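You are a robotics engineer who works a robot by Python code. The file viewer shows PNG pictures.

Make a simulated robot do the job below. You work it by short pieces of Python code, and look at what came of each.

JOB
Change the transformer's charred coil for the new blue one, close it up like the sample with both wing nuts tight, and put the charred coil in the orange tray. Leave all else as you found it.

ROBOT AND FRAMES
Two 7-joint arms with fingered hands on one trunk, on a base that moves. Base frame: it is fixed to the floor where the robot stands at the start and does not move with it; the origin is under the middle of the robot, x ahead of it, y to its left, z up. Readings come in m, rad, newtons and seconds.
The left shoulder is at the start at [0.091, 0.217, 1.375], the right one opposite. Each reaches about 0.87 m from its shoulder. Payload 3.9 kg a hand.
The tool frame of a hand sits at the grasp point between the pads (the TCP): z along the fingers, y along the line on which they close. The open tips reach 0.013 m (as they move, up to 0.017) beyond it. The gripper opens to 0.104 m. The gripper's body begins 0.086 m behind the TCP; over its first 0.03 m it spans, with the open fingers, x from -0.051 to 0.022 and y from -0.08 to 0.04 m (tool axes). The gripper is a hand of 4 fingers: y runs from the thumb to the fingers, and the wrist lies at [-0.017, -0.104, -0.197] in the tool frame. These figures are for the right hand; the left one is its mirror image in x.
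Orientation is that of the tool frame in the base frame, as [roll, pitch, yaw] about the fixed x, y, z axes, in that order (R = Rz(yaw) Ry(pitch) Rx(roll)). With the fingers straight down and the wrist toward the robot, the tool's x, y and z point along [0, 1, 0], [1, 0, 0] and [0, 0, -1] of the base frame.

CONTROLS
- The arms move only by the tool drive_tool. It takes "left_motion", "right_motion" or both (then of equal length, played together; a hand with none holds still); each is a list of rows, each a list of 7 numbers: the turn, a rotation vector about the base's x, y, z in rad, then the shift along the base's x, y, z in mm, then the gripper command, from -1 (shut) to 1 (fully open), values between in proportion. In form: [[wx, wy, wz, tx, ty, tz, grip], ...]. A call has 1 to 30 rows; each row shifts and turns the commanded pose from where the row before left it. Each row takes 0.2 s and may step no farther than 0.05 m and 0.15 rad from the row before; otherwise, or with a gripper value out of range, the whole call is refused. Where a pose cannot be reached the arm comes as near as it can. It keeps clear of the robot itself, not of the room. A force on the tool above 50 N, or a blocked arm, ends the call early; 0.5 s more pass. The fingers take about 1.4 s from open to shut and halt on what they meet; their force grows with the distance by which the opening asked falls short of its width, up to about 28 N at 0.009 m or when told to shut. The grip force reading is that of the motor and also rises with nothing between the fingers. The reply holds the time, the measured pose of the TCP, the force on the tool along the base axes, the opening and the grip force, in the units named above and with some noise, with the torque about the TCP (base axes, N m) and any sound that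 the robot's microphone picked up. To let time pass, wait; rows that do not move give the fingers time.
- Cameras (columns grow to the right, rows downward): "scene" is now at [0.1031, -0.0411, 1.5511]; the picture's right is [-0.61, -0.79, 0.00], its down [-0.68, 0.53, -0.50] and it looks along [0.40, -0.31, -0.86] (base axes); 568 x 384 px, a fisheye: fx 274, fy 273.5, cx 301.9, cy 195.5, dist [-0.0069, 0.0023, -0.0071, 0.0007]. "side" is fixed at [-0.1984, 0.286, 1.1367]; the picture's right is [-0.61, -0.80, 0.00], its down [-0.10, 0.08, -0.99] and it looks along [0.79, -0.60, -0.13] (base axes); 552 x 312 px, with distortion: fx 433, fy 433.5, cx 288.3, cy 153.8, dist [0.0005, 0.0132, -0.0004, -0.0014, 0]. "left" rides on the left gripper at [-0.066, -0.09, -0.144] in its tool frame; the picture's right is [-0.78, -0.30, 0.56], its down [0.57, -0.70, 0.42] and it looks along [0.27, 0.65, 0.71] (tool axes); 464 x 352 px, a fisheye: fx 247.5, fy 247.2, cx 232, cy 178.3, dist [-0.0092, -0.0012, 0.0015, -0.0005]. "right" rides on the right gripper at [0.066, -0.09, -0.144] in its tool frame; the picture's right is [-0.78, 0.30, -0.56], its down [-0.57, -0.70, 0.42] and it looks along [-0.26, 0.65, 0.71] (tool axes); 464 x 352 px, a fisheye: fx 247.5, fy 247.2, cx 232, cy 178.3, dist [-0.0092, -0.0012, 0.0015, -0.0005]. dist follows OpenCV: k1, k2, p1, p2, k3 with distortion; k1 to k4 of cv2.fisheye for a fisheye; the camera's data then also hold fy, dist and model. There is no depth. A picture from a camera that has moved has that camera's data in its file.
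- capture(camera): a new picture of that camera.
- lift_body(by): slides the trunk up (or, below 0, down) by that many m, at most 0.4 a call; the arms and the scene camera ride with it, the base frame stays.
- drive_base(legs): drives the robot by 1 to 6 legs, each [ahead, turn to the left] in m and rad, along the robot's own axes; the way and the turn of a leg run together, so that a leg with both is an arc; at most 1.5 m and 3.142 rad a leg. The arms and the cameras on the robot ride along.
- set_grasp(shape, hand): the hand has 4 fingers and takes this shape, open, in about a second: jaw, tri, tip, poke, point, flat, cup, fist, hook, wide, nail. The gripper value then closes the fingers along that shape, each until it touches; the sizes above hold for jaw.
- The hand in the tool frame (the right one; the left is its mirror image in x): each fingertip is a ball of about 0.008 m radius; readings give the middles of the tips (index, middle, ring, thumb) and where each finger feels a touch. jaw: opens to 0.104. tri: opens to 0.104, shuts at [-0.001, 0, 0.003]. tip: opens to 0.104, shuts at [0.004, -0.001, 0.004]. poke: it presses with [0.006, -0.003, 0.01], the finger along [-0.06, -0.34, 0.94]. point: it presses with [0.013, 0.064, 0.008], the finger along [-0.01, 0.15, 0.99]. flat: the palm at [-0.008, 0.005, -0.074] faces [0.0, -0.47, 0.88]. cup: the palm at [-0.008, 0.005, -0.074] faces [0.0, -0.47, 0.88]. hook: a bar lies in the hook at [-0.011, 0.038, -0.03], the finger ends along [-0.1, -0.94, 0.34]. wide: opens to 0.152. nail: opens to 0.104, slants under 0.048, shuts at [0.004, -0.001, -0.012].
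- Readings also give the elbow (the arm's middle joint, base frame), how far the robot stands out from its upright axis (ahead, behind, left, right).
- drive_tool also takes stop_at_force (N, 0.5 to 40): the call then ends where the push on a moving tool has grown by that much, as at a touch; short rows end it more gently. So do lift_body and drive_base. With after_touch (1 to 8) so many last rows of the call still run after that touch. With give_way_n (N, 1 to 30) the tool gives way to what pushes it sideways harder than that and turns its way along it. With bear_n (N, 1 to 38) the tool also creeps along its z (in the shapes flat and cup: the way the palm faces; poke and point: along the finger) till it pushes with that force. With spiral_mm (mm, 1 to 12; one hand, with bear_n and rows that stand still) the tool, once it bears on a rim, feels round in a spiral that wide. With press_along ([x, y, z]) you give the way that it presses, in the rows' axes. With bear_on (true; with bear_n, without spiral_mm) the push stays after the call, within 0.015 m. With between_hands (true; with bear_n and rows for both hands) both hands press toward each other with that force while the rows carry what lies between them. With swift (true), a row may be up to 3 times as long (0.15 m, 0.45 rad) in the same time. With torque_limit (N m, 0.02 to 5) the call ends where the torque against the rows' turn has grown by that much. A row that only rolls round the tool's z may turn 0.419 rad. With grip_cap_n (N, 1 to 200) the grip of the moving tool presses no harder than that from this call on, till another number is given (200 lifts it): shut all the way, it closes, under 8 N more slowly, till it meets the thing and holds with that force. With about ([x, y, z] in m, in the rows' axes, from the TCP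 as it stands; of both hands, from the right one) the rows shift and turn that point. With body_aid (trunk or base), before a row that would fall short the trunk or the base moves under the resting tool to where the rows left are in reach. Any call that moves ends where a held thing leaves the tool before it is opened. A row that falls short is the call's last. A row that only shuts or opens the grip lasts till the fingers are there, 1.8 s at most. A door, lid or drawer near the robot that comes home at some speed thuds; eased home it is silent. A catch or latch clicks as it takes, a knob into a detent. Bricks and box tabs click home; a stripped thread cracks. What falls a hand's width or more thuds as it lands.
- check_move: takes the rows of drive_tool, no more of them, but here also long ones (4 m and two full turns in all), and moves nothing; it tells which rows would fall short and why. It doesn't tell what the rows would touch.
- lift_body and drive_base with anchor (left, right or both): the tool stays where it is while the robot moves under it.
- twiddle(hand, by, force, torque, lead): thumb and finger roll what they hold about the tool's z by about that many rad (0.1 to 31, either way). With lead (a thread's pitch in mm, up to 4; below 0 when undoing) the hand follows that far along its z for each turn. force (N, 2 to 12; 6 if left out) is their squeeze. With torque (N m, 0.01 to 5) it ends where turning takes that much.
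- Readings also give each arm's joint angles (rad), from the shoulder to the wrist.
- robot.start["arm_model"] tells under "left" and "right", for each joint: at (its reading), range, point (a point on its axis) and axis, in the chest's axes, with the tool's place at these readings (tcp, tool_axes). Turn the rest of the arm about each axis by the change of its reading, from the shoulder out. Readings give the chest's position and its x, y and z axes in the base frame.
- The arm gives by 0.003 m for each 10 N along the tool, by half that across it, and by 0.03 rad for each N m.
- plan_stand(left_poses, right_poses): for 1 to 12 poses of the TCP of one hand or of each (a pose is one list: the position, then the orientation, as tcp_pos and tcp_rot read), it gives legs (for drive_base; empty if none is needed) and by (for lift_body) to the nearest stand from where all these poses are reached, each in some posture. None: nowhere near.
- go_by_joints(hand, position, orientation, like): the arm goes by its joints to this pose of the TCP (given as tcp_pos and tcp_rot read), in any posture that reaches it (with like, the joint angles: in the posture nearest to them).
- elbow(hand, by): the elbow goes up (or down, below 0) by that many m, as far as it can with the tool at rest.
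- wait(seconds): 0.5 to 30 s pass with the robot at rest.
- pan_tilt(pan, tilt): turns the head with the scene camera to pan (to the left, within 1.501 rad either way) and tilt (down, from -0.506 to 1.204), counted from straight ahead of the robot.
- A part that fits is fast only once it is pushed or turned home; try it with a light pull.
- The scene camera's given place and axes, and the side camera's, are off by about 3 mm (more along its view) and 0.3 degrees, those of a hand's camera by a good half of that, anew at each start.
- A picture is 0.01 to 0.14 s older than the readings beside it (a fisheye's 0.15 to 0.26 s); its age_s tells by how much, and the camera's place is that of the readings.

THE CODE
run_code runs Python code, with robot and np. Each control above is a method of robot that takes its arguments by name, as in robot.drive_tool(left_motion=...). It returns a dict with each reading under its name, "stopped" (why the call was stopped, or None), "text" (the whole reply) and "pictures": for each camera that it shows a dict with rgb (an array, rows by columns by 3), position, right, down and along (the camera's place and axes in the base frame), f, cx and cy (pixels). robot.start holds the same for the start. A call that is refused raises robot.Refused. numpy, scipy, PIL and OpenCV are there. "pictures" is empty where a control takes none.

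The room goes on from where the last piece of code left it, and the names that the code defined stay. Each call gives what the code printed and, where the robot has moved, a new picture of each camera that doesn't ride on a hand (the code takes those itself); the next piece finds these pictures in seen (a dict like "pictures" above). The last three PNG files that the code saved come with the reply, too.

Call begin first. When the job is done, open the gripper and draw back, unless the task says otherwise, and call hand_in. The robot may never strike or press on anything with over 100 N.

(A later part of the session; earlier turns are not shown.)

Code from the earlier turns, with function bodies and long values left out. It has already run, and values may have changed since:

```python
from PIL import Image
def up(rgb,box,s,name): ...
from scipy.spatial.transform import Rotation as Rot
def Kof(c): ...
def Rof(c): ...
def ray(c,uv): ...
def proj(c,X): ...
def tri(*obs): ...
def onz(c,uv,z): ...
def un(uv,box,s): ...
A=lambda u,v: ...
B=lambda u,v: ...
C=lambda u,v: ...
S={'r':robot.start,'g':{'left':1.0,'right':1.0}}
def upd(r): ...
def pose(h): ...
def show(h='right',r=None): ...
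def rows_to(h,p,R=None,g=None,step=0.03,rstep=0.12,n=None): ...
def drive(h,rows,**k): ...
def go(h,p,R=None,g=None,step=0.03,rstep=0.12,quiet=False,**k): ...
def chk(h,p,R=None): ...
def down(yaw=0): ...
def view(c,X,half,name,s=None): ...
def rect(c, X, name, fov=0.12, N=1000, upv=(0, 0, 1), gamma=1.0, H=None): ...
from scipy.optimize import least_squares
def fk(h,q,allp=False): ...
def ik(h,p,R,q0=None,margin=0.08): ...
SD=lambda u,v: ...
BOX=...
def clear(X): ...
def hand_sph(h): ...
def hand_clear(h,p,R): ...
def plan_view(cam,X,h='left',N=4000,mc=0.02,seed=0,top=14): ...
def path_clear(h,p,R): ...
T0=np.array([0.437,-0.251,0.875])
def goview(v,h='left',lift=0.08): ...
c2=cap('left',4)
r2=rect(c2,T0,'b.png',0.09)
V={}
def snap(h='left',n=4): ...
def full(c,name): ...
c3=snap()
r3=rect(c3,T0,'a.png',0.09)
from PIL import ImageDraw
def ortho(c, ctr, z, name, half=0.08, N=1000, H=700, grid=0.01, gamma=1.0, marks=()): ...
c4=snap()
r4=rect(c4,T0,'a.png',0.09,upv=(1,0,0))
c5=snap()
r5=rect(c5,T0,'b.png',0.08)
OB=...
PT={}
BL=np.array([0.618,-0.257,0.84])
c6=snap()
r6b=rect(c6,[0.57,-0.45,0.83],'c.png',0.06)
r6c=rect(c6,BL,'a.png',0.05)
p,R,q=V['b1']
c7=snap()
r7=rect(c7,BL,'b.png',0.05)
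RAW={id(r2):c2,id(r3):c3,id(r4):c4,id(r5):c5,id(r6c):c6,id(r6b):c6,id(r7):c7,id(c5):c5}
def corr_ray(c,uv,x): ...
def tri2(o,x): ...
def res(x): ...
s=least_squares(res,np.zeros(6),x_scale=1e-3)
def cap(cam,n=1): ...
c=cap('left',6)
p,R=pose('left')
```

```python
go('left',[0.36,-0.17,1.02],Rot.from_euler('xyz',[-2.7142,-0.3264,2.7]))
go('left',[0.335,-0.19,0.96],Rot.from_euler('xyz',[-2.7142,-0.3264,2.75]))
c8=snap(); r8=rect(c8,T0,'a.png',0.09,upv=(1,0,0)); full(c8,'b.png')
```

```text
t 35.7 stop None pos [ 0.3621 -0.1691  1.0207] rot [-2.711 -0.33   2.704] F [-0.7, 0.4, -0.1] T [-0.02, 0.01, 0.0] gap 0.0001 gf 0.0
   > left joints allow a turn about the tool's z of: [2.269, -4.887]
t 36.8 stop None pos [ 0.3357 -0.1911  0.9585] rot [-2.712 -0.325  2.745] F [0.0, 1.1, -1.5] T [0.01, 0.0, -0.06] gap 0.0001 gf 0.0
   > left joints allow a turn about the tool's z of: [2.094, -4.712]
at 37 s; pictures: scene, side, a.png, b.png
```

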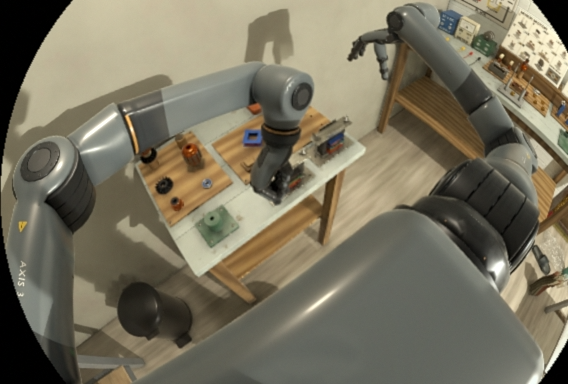

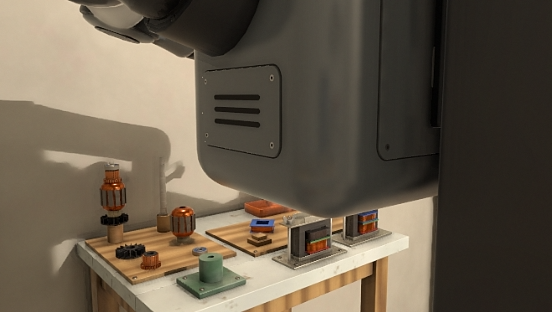

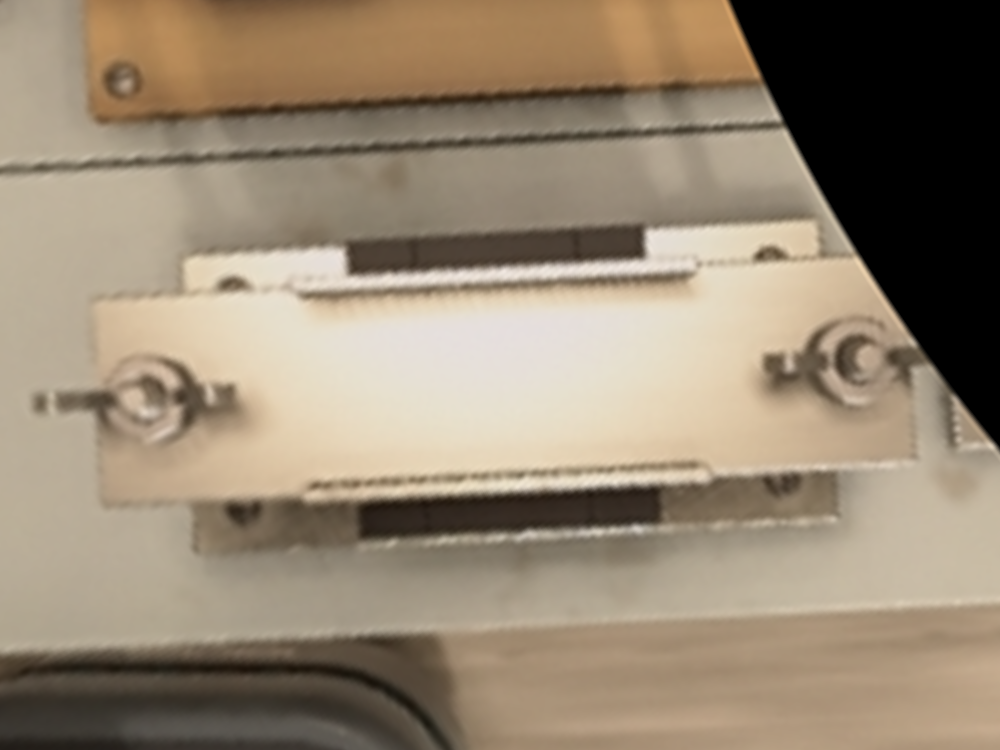

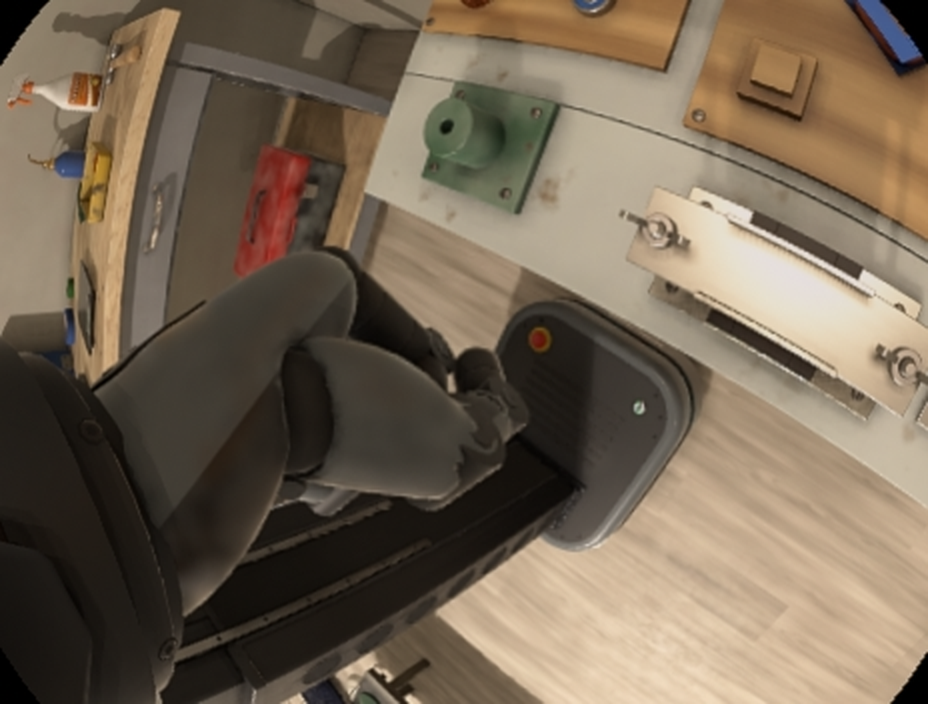

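```python
RAW[id(r8)]=c8
for k,uv in {'studL':(142,398),'studR':(866,357),'plFL':(102,506),'plFR':(917,459),'plBL':(94,300),'ffL':(306,494),'ffR':(709,471),'bfL':(290,285),'bfR':(697,263),'coFL':(360,540),'coFR':(661,524),'coBL':(346,242),'scL':(243,511),'scR':(781,483),'baseFR':(839,518),'wingLL':(45,403),'wingLR':(222,393),'wingRL':(783,362)}.items(): OB[k].append((r8,uv))
OB['coBR']=[(r4,(640,208)),(r8,(644,225))]
OB['bscrew']=[(r4,(87,56)),(r8,(122,79)),(r3,(163,421)),(c5,(702/2-.25,424/2-.25)),(c7,(901/2-.25,625/2-.25))]; RAW[id(c7)]=c7
pegs={k:OB.pop(k) for k in ('peg1','peg2')}
s=least_squares(res,np.zeros(6),x_scale=1e-3); print(s.x*1000,np.sqrt(np.mean(res(np.zeros(6))**2))*.5,np.sqrt(np.mean(s.fun**2))*.5)
print(np.sqrt(np.diag(np.linalg.inv(s.jac.T@s.jac)))*1000)
for k,o in OB.items():
    X,e=tri2(o,s.x); PT[k]=X; print(k,(X*1000).round(1),(tri(*o)[0]*1000).round(1),round(1000*np.abs(e).max(),1))
for a,b in [('bN','bL'),('bL','bF'),('bF','bR'),('bR','bN'),('coFL','coFR'),('coFL','coBL'),('studL','studR'),('scL','scR'),('plFL','plFR')]:
    d=PT[b]-PT[a]; print(a,b,round(1000*np.linalg.norm(d[:2]),1),round(np.degrees(np.arctan2(d[1],d[0])),1))
```

```text
[-0.2264  0.1642 -2.2847  4.7558  0.5905  0.9834] 0.6514463924922875 0.34741350186809117
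[0.332  0.2525 0.3569 1.1803 1.502  1.1361]
studL [ 434.  -197.   911.8] [ 434.3 -196.8  912.6] 1.2
studR [ 440.2 -307.5  911.5] [ 440.3 -305.6  912.5] 0.6
plFL [ 417.  -186.7  896.9] [ 417.1 -186.8  898.1] 0.7
plFR [ 424.1 -319.7  896.7] [ 424.5 -317.6  898. ] 0.4
plBL [ 450.2 -185.4  897.4] [ 450.1 -185.4  899.2] 1.4
ffL [ 419.1 -221.8  907.9] [ 419.3 -221.3  908.8] 0.6
ffR [ 422.5 -284.6  907.9] [ 422.8 -283.1  909. ] 0.2
bfL [ 451.2 -220.   908.4] [ 451.3 -219.4  909.2] 1.2
bfR [ 454.9 -282.9  908.3] [ 454.6 -281.3  909.3] 0.3
coFL [ 409.4 -226.9  879.5] [ 409.7 -226.4  880.9] 0.5
coFR [ 411.9 -280.1  878.9] [ 412.4 -278.8  880.5] 0.3
coBL [ 461.7 -224.5  879.9] [ 461.5 -223.7  881.7] 1.3
scL [ 410.2 -193.5  825.6] [ 410.4 -193.6  827.9] 0.5
scR [ 416.2 -312.7  826. ] [ 416.7 -310.7  828.5] 0.5
grL [ 408.4 -226.5  862. ] [ 409.9 -226.1  862.6] 0.2
grR [ 410.3 -280.8  862.3] [ 412.  -279.9  863. ] 0.0
wingLL [ 433.8 -184.   914.3] [ 433.6 -184.2  915.1] 0.5
wingLR [ 434.5 -209.9  913.9] [ 434.8 -209.5  914.6] 1.1
wingRL [ 439.2 -295.2  913.5] [ 439.3 -293.4  914.5] 0.6
wingRR [ 441.  -320.   913.6] [ 442.3 -318.2  914. ] 0.3
baseFR [ 407.9 -325.4  823.3] [ 408.5 -323.2  825.9] 0.3
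bN [ 579.5 -263.3  846.4] [ 580.9 -262.6  846.1] 0.9
bL [ 613.2 -223.2  846.3] [ 614.6 -222.5  845.7] 0.7
bF [ 655.3 -256.5  846.1] [ 656.4 -255.5  845.7] 1.1
bR [ 620.4 -297.3  846.3] [ 621.4 -296.2  846.3] 0.4
iN [ 594.5 -262.3  849.6] [ 597.9 -262.3  846.1] 0.2
iL [ 614.1 -240.4  848.1] [ 617.7 -239.9  844.5] 0.2
iF [ 633.5 -258.   851. ] [ 637.5 -257.7  847.4] 0.1
iR [ 616.8 -279.9  849.8] [ 620.6 -280.   846.2] 0.2
lN [ 580.2 -263.9  831.6] [ 581.6 -263.2  831.3] 0.4
lL [ 612.7 -223.5  832.5] [ 614.  -222.8  831.9] 0.5
coBR [ 465.5 -277.7  878.4] [ 465.  -276.   880.3] 0.4
bscrew [ 505.1 -167.6  828.8] [ 505.1 -167.4  829.6] 1.8
bN bL 52.4 50.0
bL bF 53.7 -38.4
bF bR 53.7 -130.6
bR bN 53.2 140.2
coFL coFR 53.3 -87.3
coFL coBL 52.3 2.6
studL studR 110.7 -86.8
scL scR 119.3 -87.1
plFL plFR 133.2 -87.0
at 37 s; pictures: none, as the robot has not moved
```

```python
CORR={'left':s.x.copy()}
def fixcam(c,x):
    c=dict(c); Rc=Rof(c); c['position']=c['position']+Rc@x[:3]; Rn=Rc@Rot.from_rotvec(x[3:6]).as_matrix(); c['right'],c['down'],c['along']=Rn.T; return c
def snap(h='left',n=4,w=0.6):
    if w: upd(robot.wait(seconds=w))
    c=cap(h,n); return fixcam(c,CORR[h]) if h in CORR else c
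go('left',[0.37,-0.12,1.04],quiet=True)
go('left',[0.48,0.02,1.06],Rot.from_euler('xyz',[3.0,-0.5,1.2]))
r=upd(robot.lift_body(by=0.12)); print(r['chest position'])
go('right',[0.44,-0.32,1.02],down())
for sh in ('tip','nail','tri'):
    r=upd(robot.set_grasp(shape=sh,hand='right')); print(sh,r['right_finger_gap'],r['right_fingertips'])
    for g in (-0.4,-0.7,-1):
        r=drive('right',[[0,0,0,0,0,0,g]]); print('  ',g,r['right_finger_gap'],r['right_fingertips'],r['right_gripper_force'])
show()
```

```text
t 42.2 stop None pos [0.4807 0.0188 1.0582] rot [ 2.997 -0.502  1.201] F [0.5, -0.2, 0.8] T [-0.02, -0.02, 0.0] gap 0.0001 gf 0.1
   > left joints allow a turn about the tool's z of: [0.698, -5.411]
[0.0004, -0.0004, 1.3505]
t 46.8 stop None pos [ 0.4379 -0.3188  1.0218] rot [-3.141 -0.003  1.572] F [-0.4, -1.0, 1.0] T [0.02, 0.01, -0.03] gap 0.1037 gf 0.1
   > right joints allow a turn about the tool's z of: [1.222, -4.014]
tip 0.0984 [[0.0116, 0.058, 0.0032], [-0.0109, -0.004, -0.0411], [-0.0297, -0.007, -0.0516], [0.0002, -0.0598, 0.001]]
   -0.4 0.0301 [[0.0099, 0.0203, 0.0041], [-0.0112, -0.0035, -0.0459], [-0.0302, -0.007, -0.054], [-0.0004, -0.0242, 0.0028]] 0.1
   -0.7 0.0144 [[0.0079, 0.0131, 0.003], [-0.0107, -0.0036, -0.0459], [-0.0302, -0.007, -0.054], [-0.0003, -0.0155, 0.003]] 0.1
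   -1 0.0001 [[0.0066, -0.0053, -0.0011], [-0.0105, -0.0043, -0.0495], [-0.0306, -0.007, -0.0573], [-0.004, 0.0024, -0.0017]] 28.0
nail 0.0928 [[0.0122, 0.0526, 0.0054], [-0.0108, -0.0035, -0.0454], [-0.0304, -0.0079, -0.0549], [0.0001, -0.0536, 0.0029]]
   -0.4 0.0297 [[0.0088, 0.0198, -0.0134], [-0.0108, -0.0035, -0.0454], [-0.0304, -0.0079, -0.0549], [0.0012, -0.0217, -0.0141]] 0.0
   -0.7 0.0169 [[0.0092, 0.0155, -0.0121], [-0.0108, -0.0035, -0.0454], [-0.0304, -0.0079, -0.0549], [0.0013, -0.0173, -0.0123]] 0.1
   -1 0.0002 [[0.0071, 0.0032, -0.012], [-0.0107, -0.0023, -0.0466], [-0.0304, -0.0079, -0.0549], [-0.0005, -0.0063, -0.0131]] 28.2
tri 0.0947 [[0.012, 0.0545, 0.0043], [-0.0107, 0.0567, 0.0035], [-0.0304, -0.0079, -0.0549], [0.0, -0.0567, 0.0016]]
   -0.4 0.0326 [[0.0087, 0.0244, 0.0036], [-0.011, 0.0227, 0.0033], [-0.0304, -0.0079, -0.0549], [-0.0002, -0.0231, 0.0022]] 0.1
   -0.7 0.015 [[0.0079, 0.0125, 0.003], [-0.0113, 0.0123, 0.003], [-0.0306, -0.0065, -0.0558], [0.0009, -0.0119, 0.0015]] 0.0
   -1 0.0 [[0.0066, 0.0055, 0.004], [-0.0106, 0.0018, 0.0023], [-0.0296, -0.0069, -0.0571], [0.0003, -0.0031, 0.0025]] 27.7
t 62.4 stop None pos [ 0.4381 -0.3191  1.0216] rot [-3.141 -0.005  1.572] F [0.0, 0.3, 0.3] T [0.03, 0.0, 0.02] gap 0.0 gf 27.7
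   > right joints allow a turn about the tool's z of: [1.222, -4.014]
at 62 s; pictures: scene, side
```

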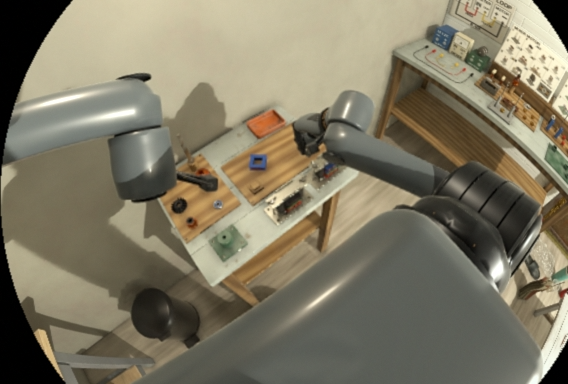

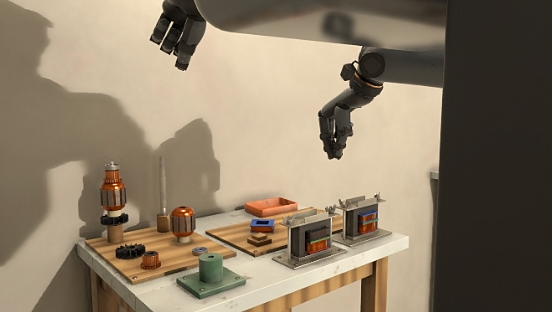

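```python
import time
SL=np.array([0.4340,-0.1970]); SR=np.array([0.4402,-0.3075]); CC=(SL+SR)/2; YAW=np.radians(3.0)
drive('right',[[0,0,0,0,0,0,-0.45]])
AX=np.array([-0.001,0,0])   # nut axis in tool frame
def over(xy,z,yaw,ax=None):
    R=down(yaw); a=AX if ax is None else ax; return np.array([xy[0],xy[1],z])-R.apply(a),R
go('right',*over(SL,0.97,np.radians(1.5)))
go('right',*over(SL,0.94,np.radians(1.5)))
rows=[[0,0,np.pi/24,0,0,0,-0.45]]*24
print(robot.check_move(right_motion=rows)['text'])
OBS=[]
def clear(X):
    X=np.atleast_2d(X); d=[np.linalg.norm(np.maximum(0,np.maximum(np.array(a)-X,X-np.array(b))),axis=1) for a,b in BOX]
    d+=[np.linalg.norm(X-c,axis=1)-r for c,r in OBS]
    return np.min(d,0)
def set_obs(poses):
    OBS.clear()
    for p,R in poses:
        for a,b in hand_sph('right')+[([0,0,0],0.03)]: OBS.append((p+R.apply(a),b+0.01))
set_obs([over(SL,0.915,y) for y in np.radians([-20,0,45,90,135,180,200])])
NL=np.r_[SL,0.907]
for k,cam in {'w1':[0.36,-0.06,0.95],'w2':[0.43,-0.04,0.95],'w3':[0.32,-0.10,0.94],'w4':[0.43,-0.02,0.97],'w5':[0.30,-0.07,0.94]}.items():
    print(k); V[k]=plan_view(cam,NL,N=2000)
```

```text
t 67.2 stop None pos [ 0.4364 -0.1955  0.97  ] rot [-3.138  0.002  1.598] F [-0.2, 0.1, -0.5] T [0.02, 0.01, -0.02] gap 0.0288 gf 0.1
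   > right joints allow a turn about the tool's z of: [1.571, -4.363]
t 68.0 stop None pos [ 0.4331 -0.1959  0.9406] rot [-3.138  0.     1.598] F [0.0, -0.5, 0.7] T [-0.02, -0.02, 0.0] gap 0.0288 gf 0.1
   > right joints allow a turn about the tool's z of: [1.571, -4.363]
every row is in reach
right fingertips at the last pose, as now bent (base frame): [[0.411, -0.206, 0.935], [0.41, -0.186, 0.935], [0.439, -0.167, 0.993], [0.456, -0.195, 0.936]]
w1
view [ 0.3154 -0.2131  0.8619] [-1.4496  0.2973  3.1252] [ 0.8429  0.3    -1.8606  1.2497 -1.9157 -0.2337 -0.5939] [388. 117.] clear 0.021339488696774003
w2
view [ 0.3067 -0.1721  0.927 ] [-1.2338 -0.2062  2.802 ] [ 0.5436  0.4587 -1.4716  1.3015 -0.6693  0.7455 -1.9079] [394. 118.] clear 0.024186305563263656
w3
view [ 0.335  -0.277   0.8995] [-1.0544  0.5472 -2.7561] [ 0.4428  0.0486 -1.4564  0.9113 -2.3269 -0.52   -0.782 ] [306.  52.] clear 0.021063377728278022
w4
view [ 0.31   -0.1461  0.9163] [-1.3867 -0.1208  2.8134] [ 0.5622  0.5542 -1.4525  1.3952 -0.8745  0.6818 -1.7967] [393. 130.] clear 0.02154750311427662
w5
view [ 0.31   -0.2276  0.8491] [-1.3899  0.7656 -3.0515] [ 0.4554  0.2306 -1.5616  1.0818 -2.0741 -0.3715 -1.2333] [340.  65.] clear 0.021225143058517457
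at 68 s; pictures: scene, side
```

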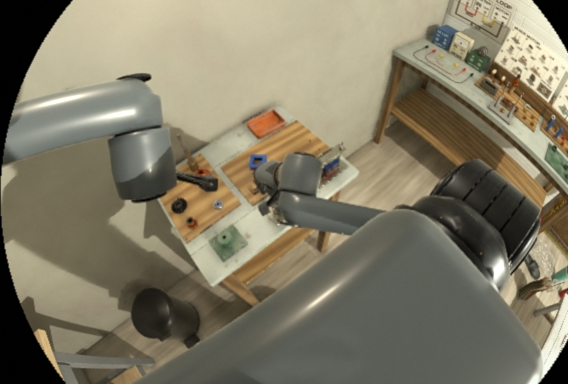

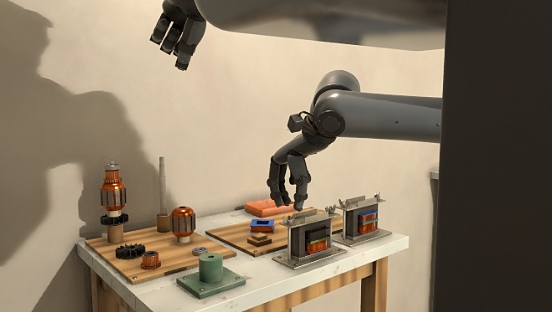

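```python
p,R,q=V['w2']; print('wrist',p+R.apply([0.017,-0.104,-0.197]),[x.round(3) for x in fk('left',q,True)[2]])
pm=p+[0.0,0.10,0.10]
print(path_clear('left',pm,R)); 
rows=rows_to('left',pm,R,n=22)+[[0,0,0,0,0,-25,1]]*4+[[0,0,0,0,-25,0,1]]*4
print(robot.check_move(left_motion=[[float(x) for x in q] for q in rows])['text'])
```

```text
wrist [0.3708 0.0389 0.9628] [array([0.07 , 0.154, 1.351]), array([0.08 , 0.222, 1.354]), array([0.125, 0.257, 1.288]), array([0.233, 0.311, 1.123]), array([0.279, 0.245, 1.043]), array([0.371, 0.039, 0.963]), array([ 0.35 , -0.01 ,  0.947])]
-0.0002294269408545449
every row is in reach
left fingertips at the last pose, as now bent (base frame): [[0.331, -0.121, 0.912], [0.314, -0.115, 0.918], [0.299, -0.103, 0.923], [0.328, -0.164, 0.902]]
at 68 s; pictures: scene, side
```

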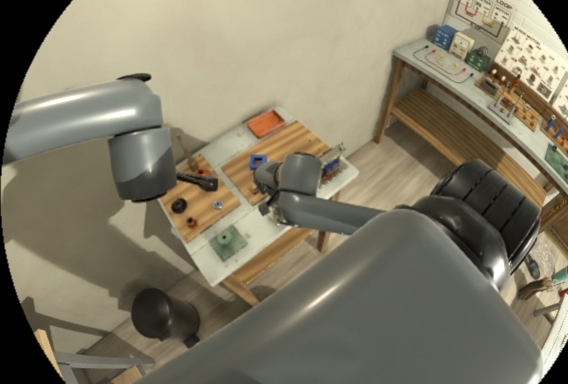

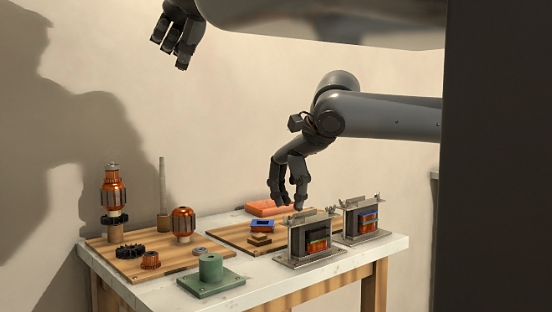

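```python
p,R,q=V['w2']; pm=p+[0.01,0.17,0.09]
pc=path_clear('left',pm,R); print(pc)
if pc>0.02:
    go('left',pm,R); 
    p1=p+[0,0.17,0]; print(path_clear('left',p1,R)); go('left',p1,R); print(path_clear('left',p,R)); go('left',p,R)
    c=snap(); full(c,'a.png'); rl=rect(c,NL+[0,0,0.01],'b.png',0.05)
    cr=snap('right',w=0); rr=rect(cr,NL+[0,0,0.01],'c.png',0.05)
```

```text
0.05389815773797933
t 73.3 stop None pos [ 0.3176 -0.0008  1.0169] rot [-1.234 -0.211  2.808] F [0.3, 0.2, 0.5] T [0.0, 0.0, -0.02] gap 0.0001 gf 0.0
   > left joints allow a turn about the tool's z of: [1.222, -1.92]
0.04498607412007665
t 74.4 stop None pos [ 0.3059 -0.0043  0.9282] rot [-1.237 -0.207  2.804] F [0.0, -0.9, 0.5] T [-0.04, 0.01, -0.02] gap 0.0001 gf 0.0
   > left joints allow a turn about the tool's z of: [0.873, -1.396]
0.024186305563263656
t 76.2 stop None pos [ 0.3084 -0.1723  0.9276] rot [-1.233 -0.205  2.798] F [-0.2, 0.5, -0.2] T [-0.01, 0.0, 0.01] gap 0.0001 gf 0.0
   > left joints allow a turn about the tool's z of: [0.873, -1.047]
at 77 s; pictures: scene, side, a.png, b.png, c.png
```

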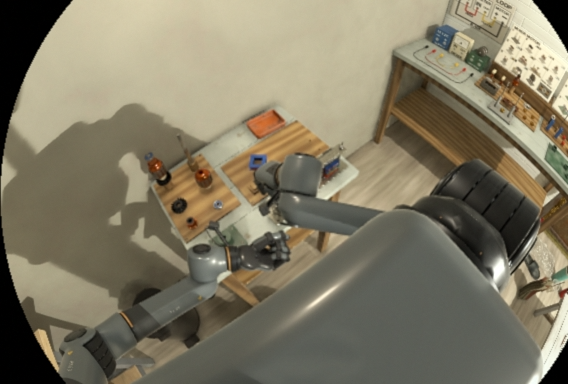

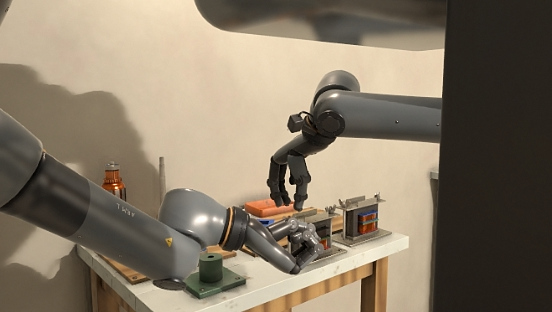

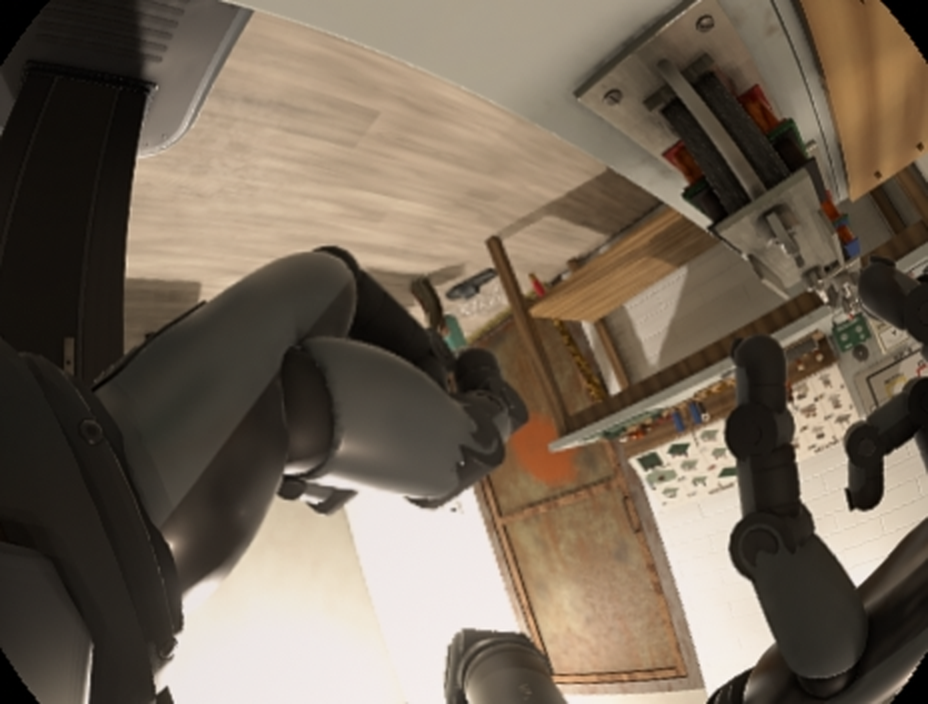

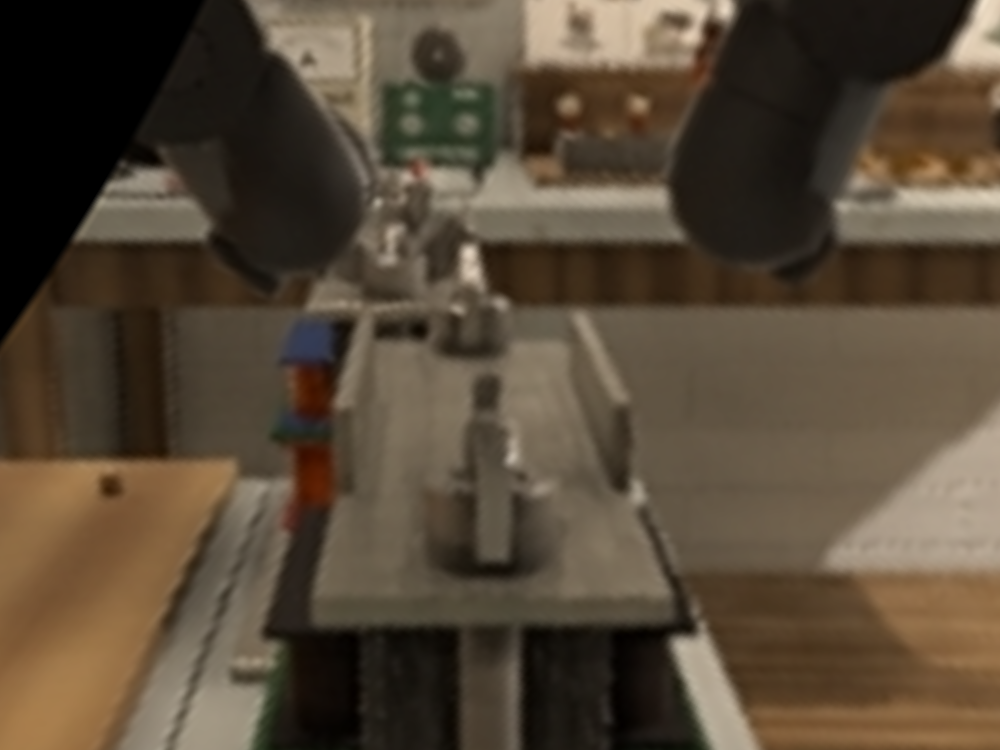

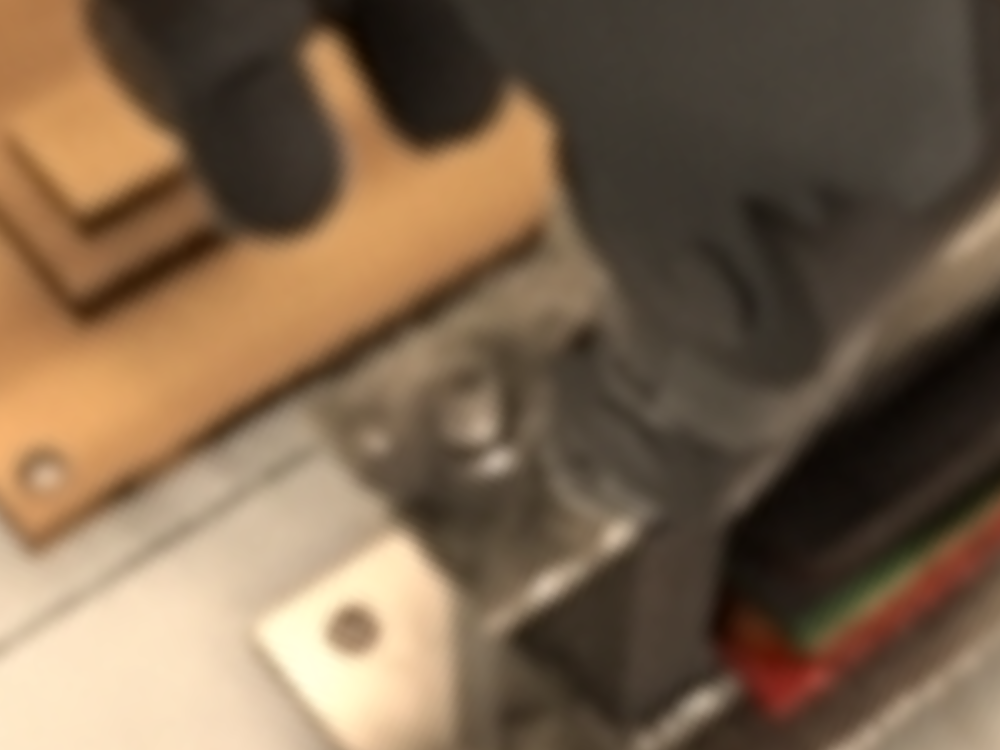

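```python
def tips(h='right'):
    p,R=pose(h); return p+R.apply(np.array(S['r'][h+'_fingertips']))
def overlay(rc,name,balls=(),pts=(),lines=()):
    im=Image.fromarray(rc['rgb']); d=ImageDraw.Draw(im)
    for X,r in balls:
        u,v=proj(rc,X); rp=rc['f']*r/((np.array(X)-rc['position'])@rc['along']); d.ellipse([u-rp,v-rp,u+rp,v+rp],outline='lime')
    for X in pts:
        u,v=proj(rc,X); d.line([(u-6,v),(u+6,v)],fill='magenta'); d.line([(u,v-6),(u,v+6)],fill='magenta')
    for L in lines:
        d.line([tuple(q) for q in proj(rc,np.array(L))],fill='cyan')
    im.save(name)
def circ(xy,z,r): 
    t=np.linspace(0,2*np.pi,40); return np.c_[xy[0]+r*np.cos(t),xy[1]+r*np.sin(t),np.full(40,z)]
rl=rect(c,NL+[0,0,0.01],None,0.045,gamma=0.7)
print(tips())
overlay(rl,'a.png',[(x,0.008) for x in tips()[[0,1,3]]],[np.r_[SL,0.912],np.r_[SR,0.912],PT['plFL'],PT['plBL'],PT['ffL'],PT['bfL'],PT['coFL'],PT['coBL']],[circ(SL,0.897,0.007),circ(SL,0.9045,0.007)])
rr=rect(cr,NL+[0,0,0.01],None,0.05,gamma=0.7)
overlay(rr,'b.png',[(x,0.008) for x in tips()[[0,1,3]]],[np.r_[SL,0.912],PT['plFL'],PT['plBL'],PT['scL'],PT['bscrew'],PT['coFL']],[circ(SL,0.9045,0.007)])
```

```text
[[ 0.4549 -0.187   0.9356]
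 [ 0.4544 -0.2063  0.9362]
 [ 0.4271 -0.2264  0.9943]
 [ 0.4102 -0.1969  0.9375]]
at 77 s; pictures: a.png, b.png
```

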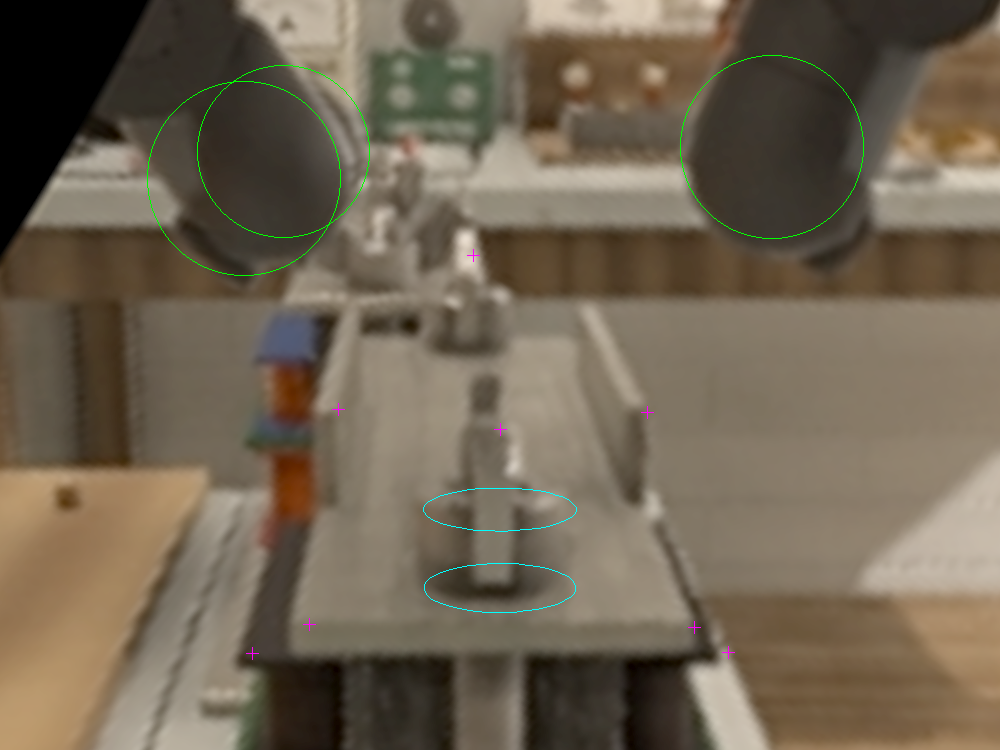

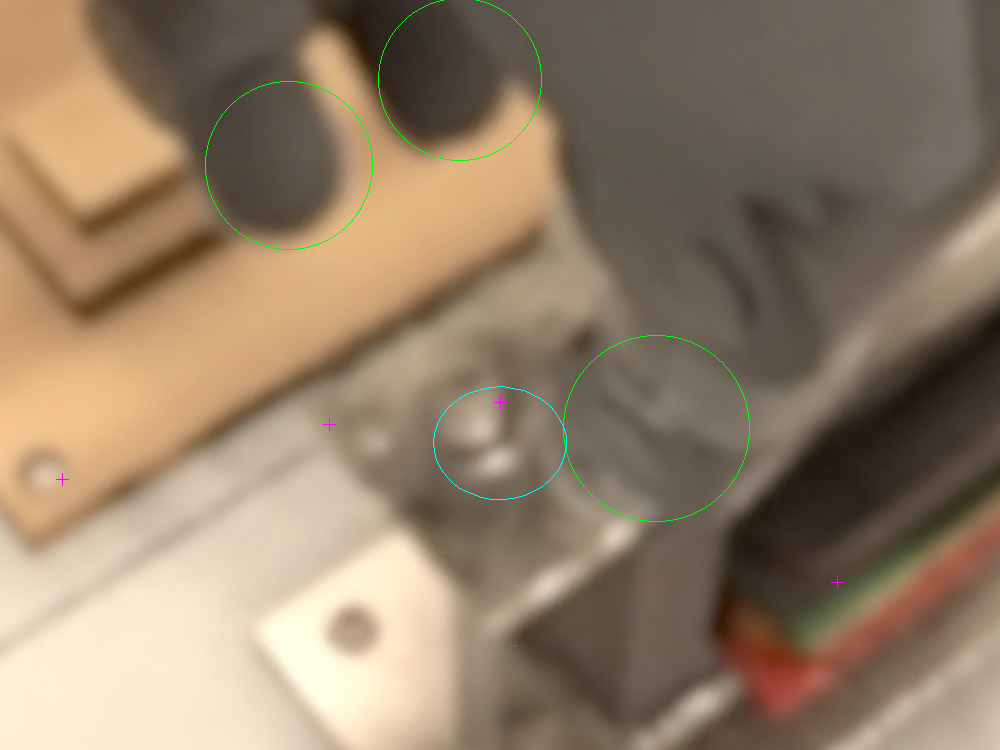

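```python
def meas(h='right',n=3):
    rs=[upd(robot.wait(seconds=0.5)) for i in range(n)]
    r=dict(rs[-1]); 
    for hh in ('left','right'):
        r[hh+'_tcp_pos']=np.mean([q[hh+'_tcp_pos'] for q in rs],0)
        r[hh+'_tcp_rot']=Rot.from_euler('xyz',[q[hh+'_tcp_rot'] for q in rs]).mean().as_euler('xyz')
        for k in ('_contact_force','_ft_torque','_fingertips'): r[hh+k]=np.mean([q[hh+k] for q in rs],0).round(4)
    S['r']=r; return r
def snap(h='left',n=4,w=0.5):
    cs=[]
    if w: upd(robot.wait(seconds=w))
    for i in range(n):
        if w: upd(robot.wait(seconds=0.5))
        cs.append(robot.capture(camera=h)['pictures'][h])
    c=dict(cs[-1]); c['rgb']=np.mean([q['rgb'] for q in cs],0).round().astype(np.uint8)
    for k in ('position','right','down','along'): c[k]=np.mean([q[k] for q in cs],0)
    return fixcam(c,CORR[h]) if h in CORR else c
def fine(h,p,R=None,**k):
    meas(h); go(h,p,R,quiet=True,**k); st=S['r']['stopped']; meas(h)
    if st: print('STOPPED',st)
    show(h)
def look(X=None,name='a.png',fov=0.045,gamma=0.7,h='left',n=2,**k):
    c=snap(h,n); rc=rect(c,X,name,fov,gamma=gamma,**k); return rc
SL=np.array([0.4345,-0.1970]); SR=np.array([0.4407,-0.3075]); CC=(SL+SR)/2
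fine('right',*over(SL,0.93,np.radians(1.5)))
fine('right',*over(SL,0.914,np.radians(1.5)),stop_at_force=3,step=0.004)
look(NL,'a.png')
drive('right',[[0,0,0,0,0,0,-1]],grip_cap_n=12); meas(); show(); print(tips())
look(NL,'b.png')
```

```text
t 80.4 stop None pos [ 0.434  -0.1973  0.9289] rot [3.138 0.005 1.597] F [ 0.0333  0.2    -0.5333] T [ 0.0167 -0.0033  0.0033] gap 0.0288 gf 0.1
t 84.8 stop None pos [ 0.4333 -0.1959  0.913 ] rot [ 3.139 -0.006  1.597] F [ 0.6333  0.4333 -0.2667] T [-0.0233  0.01    0.01  ] gap 0.0288 gf 0.1
t 89.3 stop None pos [ 0.4343 -0.1951  0.9151] rot [ 3.139 -0.006  1.597] F [-0.2667  0.4333  2.5333] T [ 0.0067  0.0267 -0.0067] gap 0.0027 gf 4.8
   > right_touch: [[0.006, 0.0032, 0.0046], [-0.0107, 0.0045, 0.0052], -, [-0.002, -0.0053, 0.0085]]
[[ 0.4424 -0.1877  0.9117]
 [ 0.4438 -0.2063  0.9117]
 [ 0.428  -0.2257  0.9736]
 [ 0.4246 -0.1961  0.9116]]
at 91 s; pictures: scene, side, a.png, b.png
```

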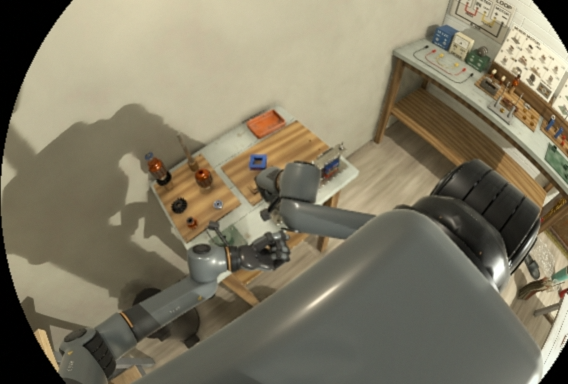

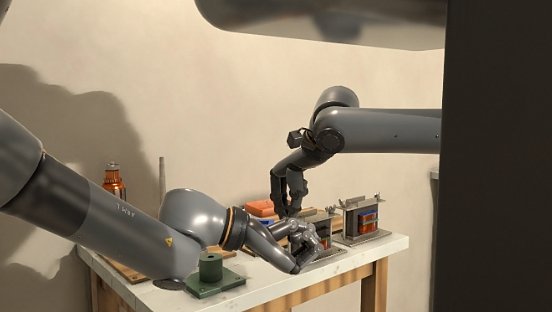

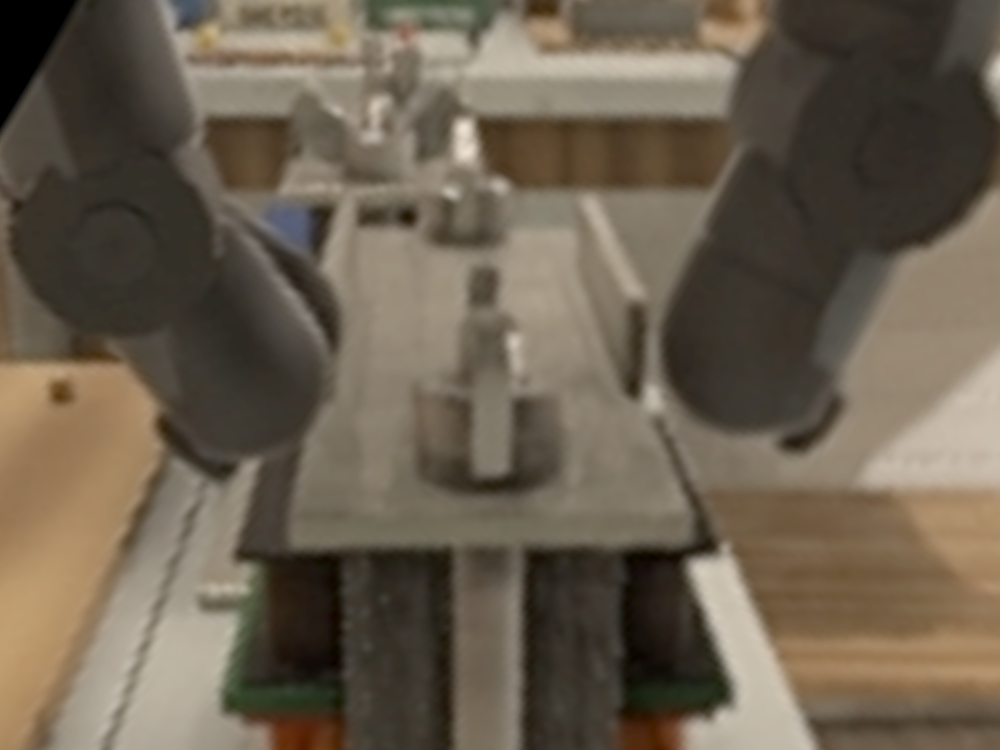

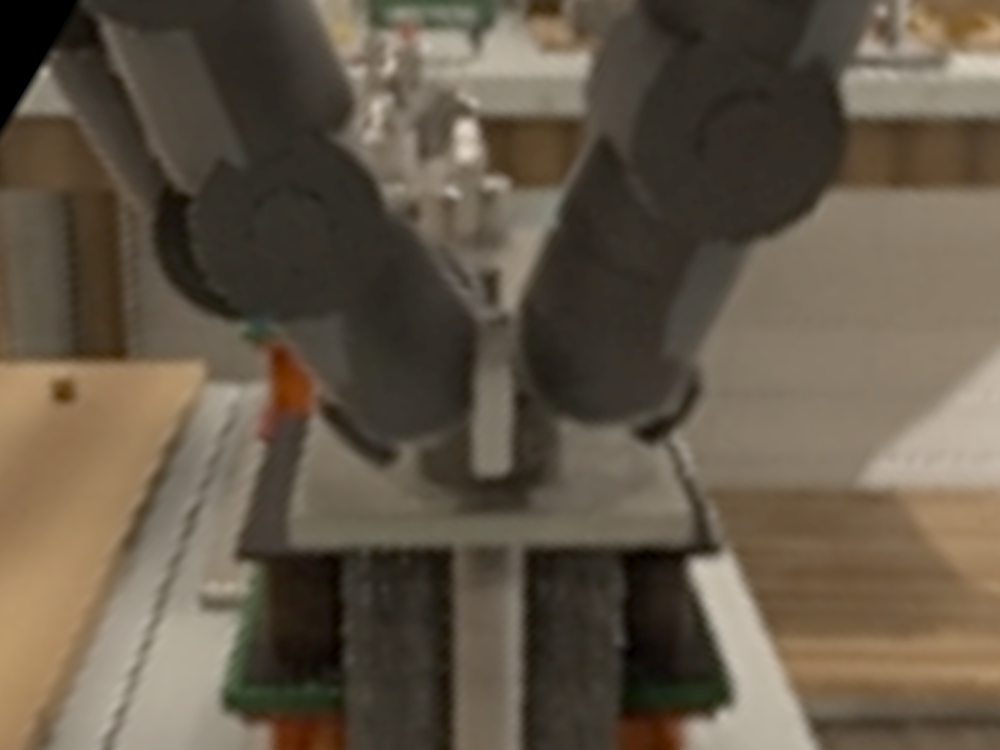

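```python
drive('right',[[0,0,0,0,0,0,-1]]*2,grip_cap_n=22); meas(n=2); show()
def turn(a,n,dz=0,g=None,xy=None,**k):
    g=S['g']['right'] if g is None else g
    if xy is not None:
        p,R=pose('right'); k['about']=[float(xy[0]-p[0]),float(xy[1]-p[1]),0.0]
    return drive('right',[[0,0,a/n,0,0,dz*1000/n,g]]*n,**k)
for i in range(4):
    turn(0.15,3,torque_limit=0.8); st=S['r']['stopped']; meas(n=2); print(st); show()
look(NL,'a.png')
```

```text
t 92.7 stop None pos [ 0.4345 -0.1951  0.9153] rot [ 3.139 -0.006  1.597] F [0.25 0.55 2.65] T [ 0.02   0.045 -0.02 ] gap 0.0031 gf 4.3
   > right_touch: [[0.0062, 0.0035, 0.0053], [-0.0096, 0.0027, 0.0044], -, [-0.0027, -0.006, 0.0077]]
None
t 94.7 stop None pos [ 0.4353 -0.1958  0.9161] rot [ 3.136 -0.002  1.747] F [-0.55 -0.6   4.15] T [-0.005  0.    -0.035] gap 0.0013 gf 15.2
   > right_touch: [[0.008, 0.0022, 0.004], [-0.007, 0.0048, 0.0099], -, [-0.0012, -0.0045, 0.0051]]
None
t 96.8 stop None pos [ 0.4351 -0.1962  0.9163] rot [3.133 0.    1.893] F [ 0.65 -1.65  4.95] T [ 0.    -0.05  -0.095] gap 0.0004 gf 22.6
   > right_touch: [[0.0078, 0.0042, 0.0039], [-0.007, 0.0039, 0.011], -, [0.0005, -0.0024, 0.0038]]
None
t 98.8 stop None pos [ 0.435  -0.1963  0.9164] rot [3.137 0.003 2.04 ] F [ 0.1  -0.05  4.6 ] T [ 0.015 -0.04  -0.085] gap 0.0 gf 22.5
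   > right_touch: [[0.0079, 0.0032, 0.0043], [-0.0073, 0.0037, 0.0111], -, [-0.0004, -0.0031, 0.0049]]
None
t 100.7 stop None pos [ 0.4349 -0.1961  0.9164] rot [3.131 0.002 2.188] F [-1.7  0.   4.6] T [-0.025 -0.04  -0.105] gap 0.0 gf 21.8
   > right_touch: [[0.0084, 0.0033, 0.0043], [-0.0071, 0.0034, 0.0112], -, [-0.0014, -0.0032, 0.005]]
at 102 s; pictures: scene, side, a.png
```

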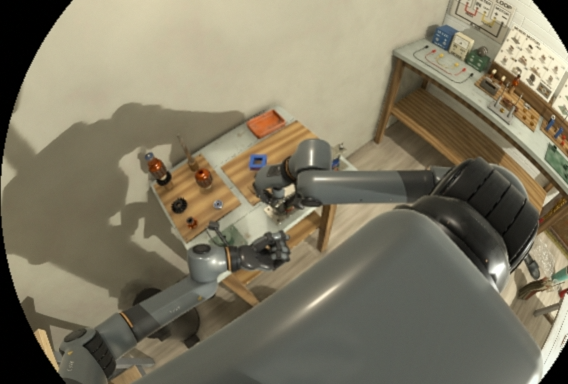

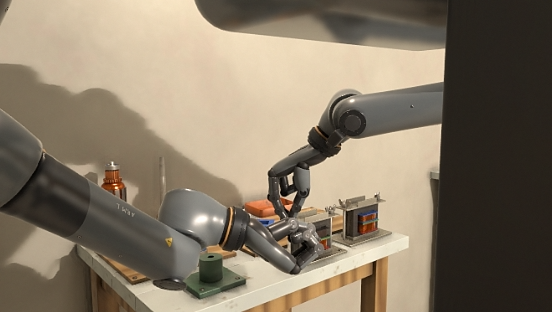

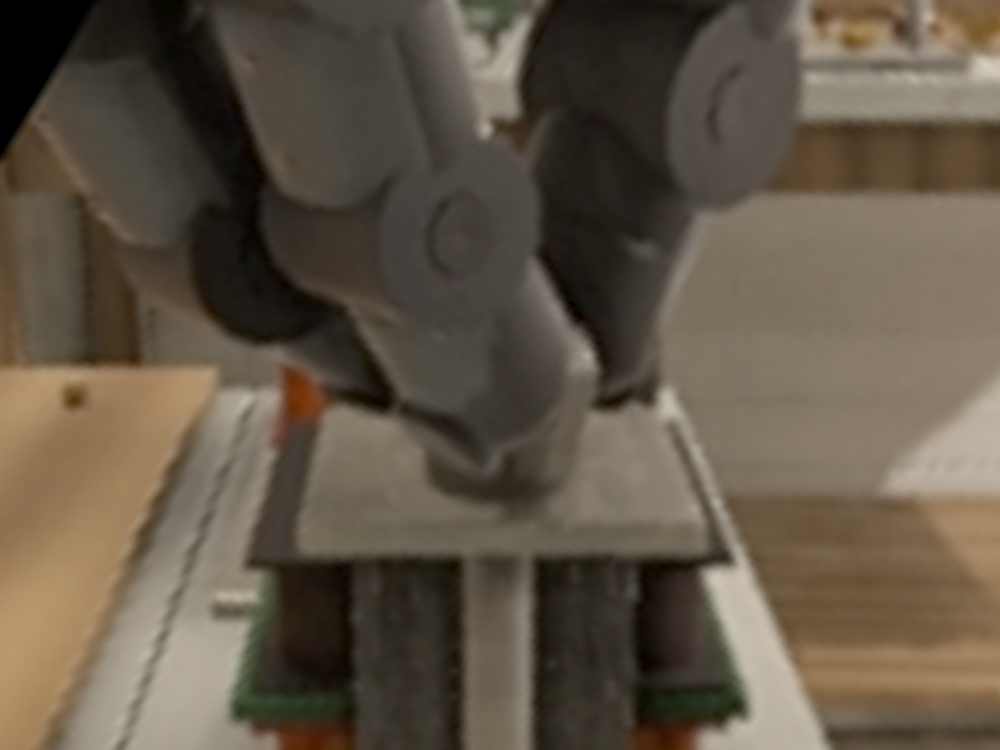

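```python
def yaw(h='right'):
    p,R=pose(h); y=R.apply([0,1,0]); a=np.arctan2(y[1],y[0]); return a+2*np.pi if a<-1.9 else a
for i in range(5):
    turn(0.5,5,dz=0.0001,torque_limit=0.8); st=S['r']['stopped']; meas(n=2); print(st,np.degrees(yaw())); show()
look(NL,'a.png')
```

```text
None 64.12596732892591
t 104.7 stop None pos [ 0.434  -0.196   0.9164] rot [3.136 0.001 2.69 ] F [-2.15 -0.7   5.8 ] T [-0.01  -0.065 -0.075] gap 0.0 gf 21.8
   > right_touch: [[0.0081, 0.0018, 0.0041], [-0.0079, 0.0039, 0.0109], -, [-0.0014, -0.0027, 0.0036]]
None 92.90005062920181
t 107.0 stop None pos [ 0.4324 -0.1957  0.9168] rot [ 3.134  0.003 -3.091] F [-1.7 -1.1  5.7] T [ 0.05  -0.045 -0.06 ] gap 0.0 gf 22.0
   > right_touch: [[0.0063, 0.0014, 0.0022], [-0.0064, 0.0045, 0.0103], -, [-0.0006, -0.0037, 0.004]]
None 121.14582796648587
t 109.3 stop None pos [ 0.433  -0.1968  0.9166] rot [ 3.137  0.001 -2.598] F [-3.45 -3.85  6.4 ] T [ 0.015 -0.05  -0.065] gap 0.0 gf 21.8
   > right_touch: [[0.007, -0.0001, 0.0032], [-0.0078, 0.0032, 0.0104], -, [-0.0009, -0.0035, 0.003]]
None 149.96369517946974
t 111.6 stop None pos [ 0.4325 -0.1979  0.9178] rot [ 3.138 -0.008 -2.095] F [-2.75 -5.85  5.75] T [ 0.04   0.005 -0.085] gap 0.0 gf 21.6
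   > right_touch: [[0.0066, 0.0006, 0.0029], [-0.0076, 0.0037, 0.0094], -, [-0.0029, -0.0045, 0.0049]]
None 178.92814651853266
t 114.1 stop None pos [ 0.4325 -0.1971  0.9186] rot [ 3.1405 -0.0035 -1.5895] F [-3.55 -2.7  10.  ] T [ 0.09 -0.08  0.01] gap 0.0 gf 22.4
   > right_touch: [[0.0079, -0.001, 0.0038], [-0.0119, -0.0016, 0.0045], -, [-0.0088, -0.0036, 0.0072]]
at 116 s; pictures: scene, side, a.png
```

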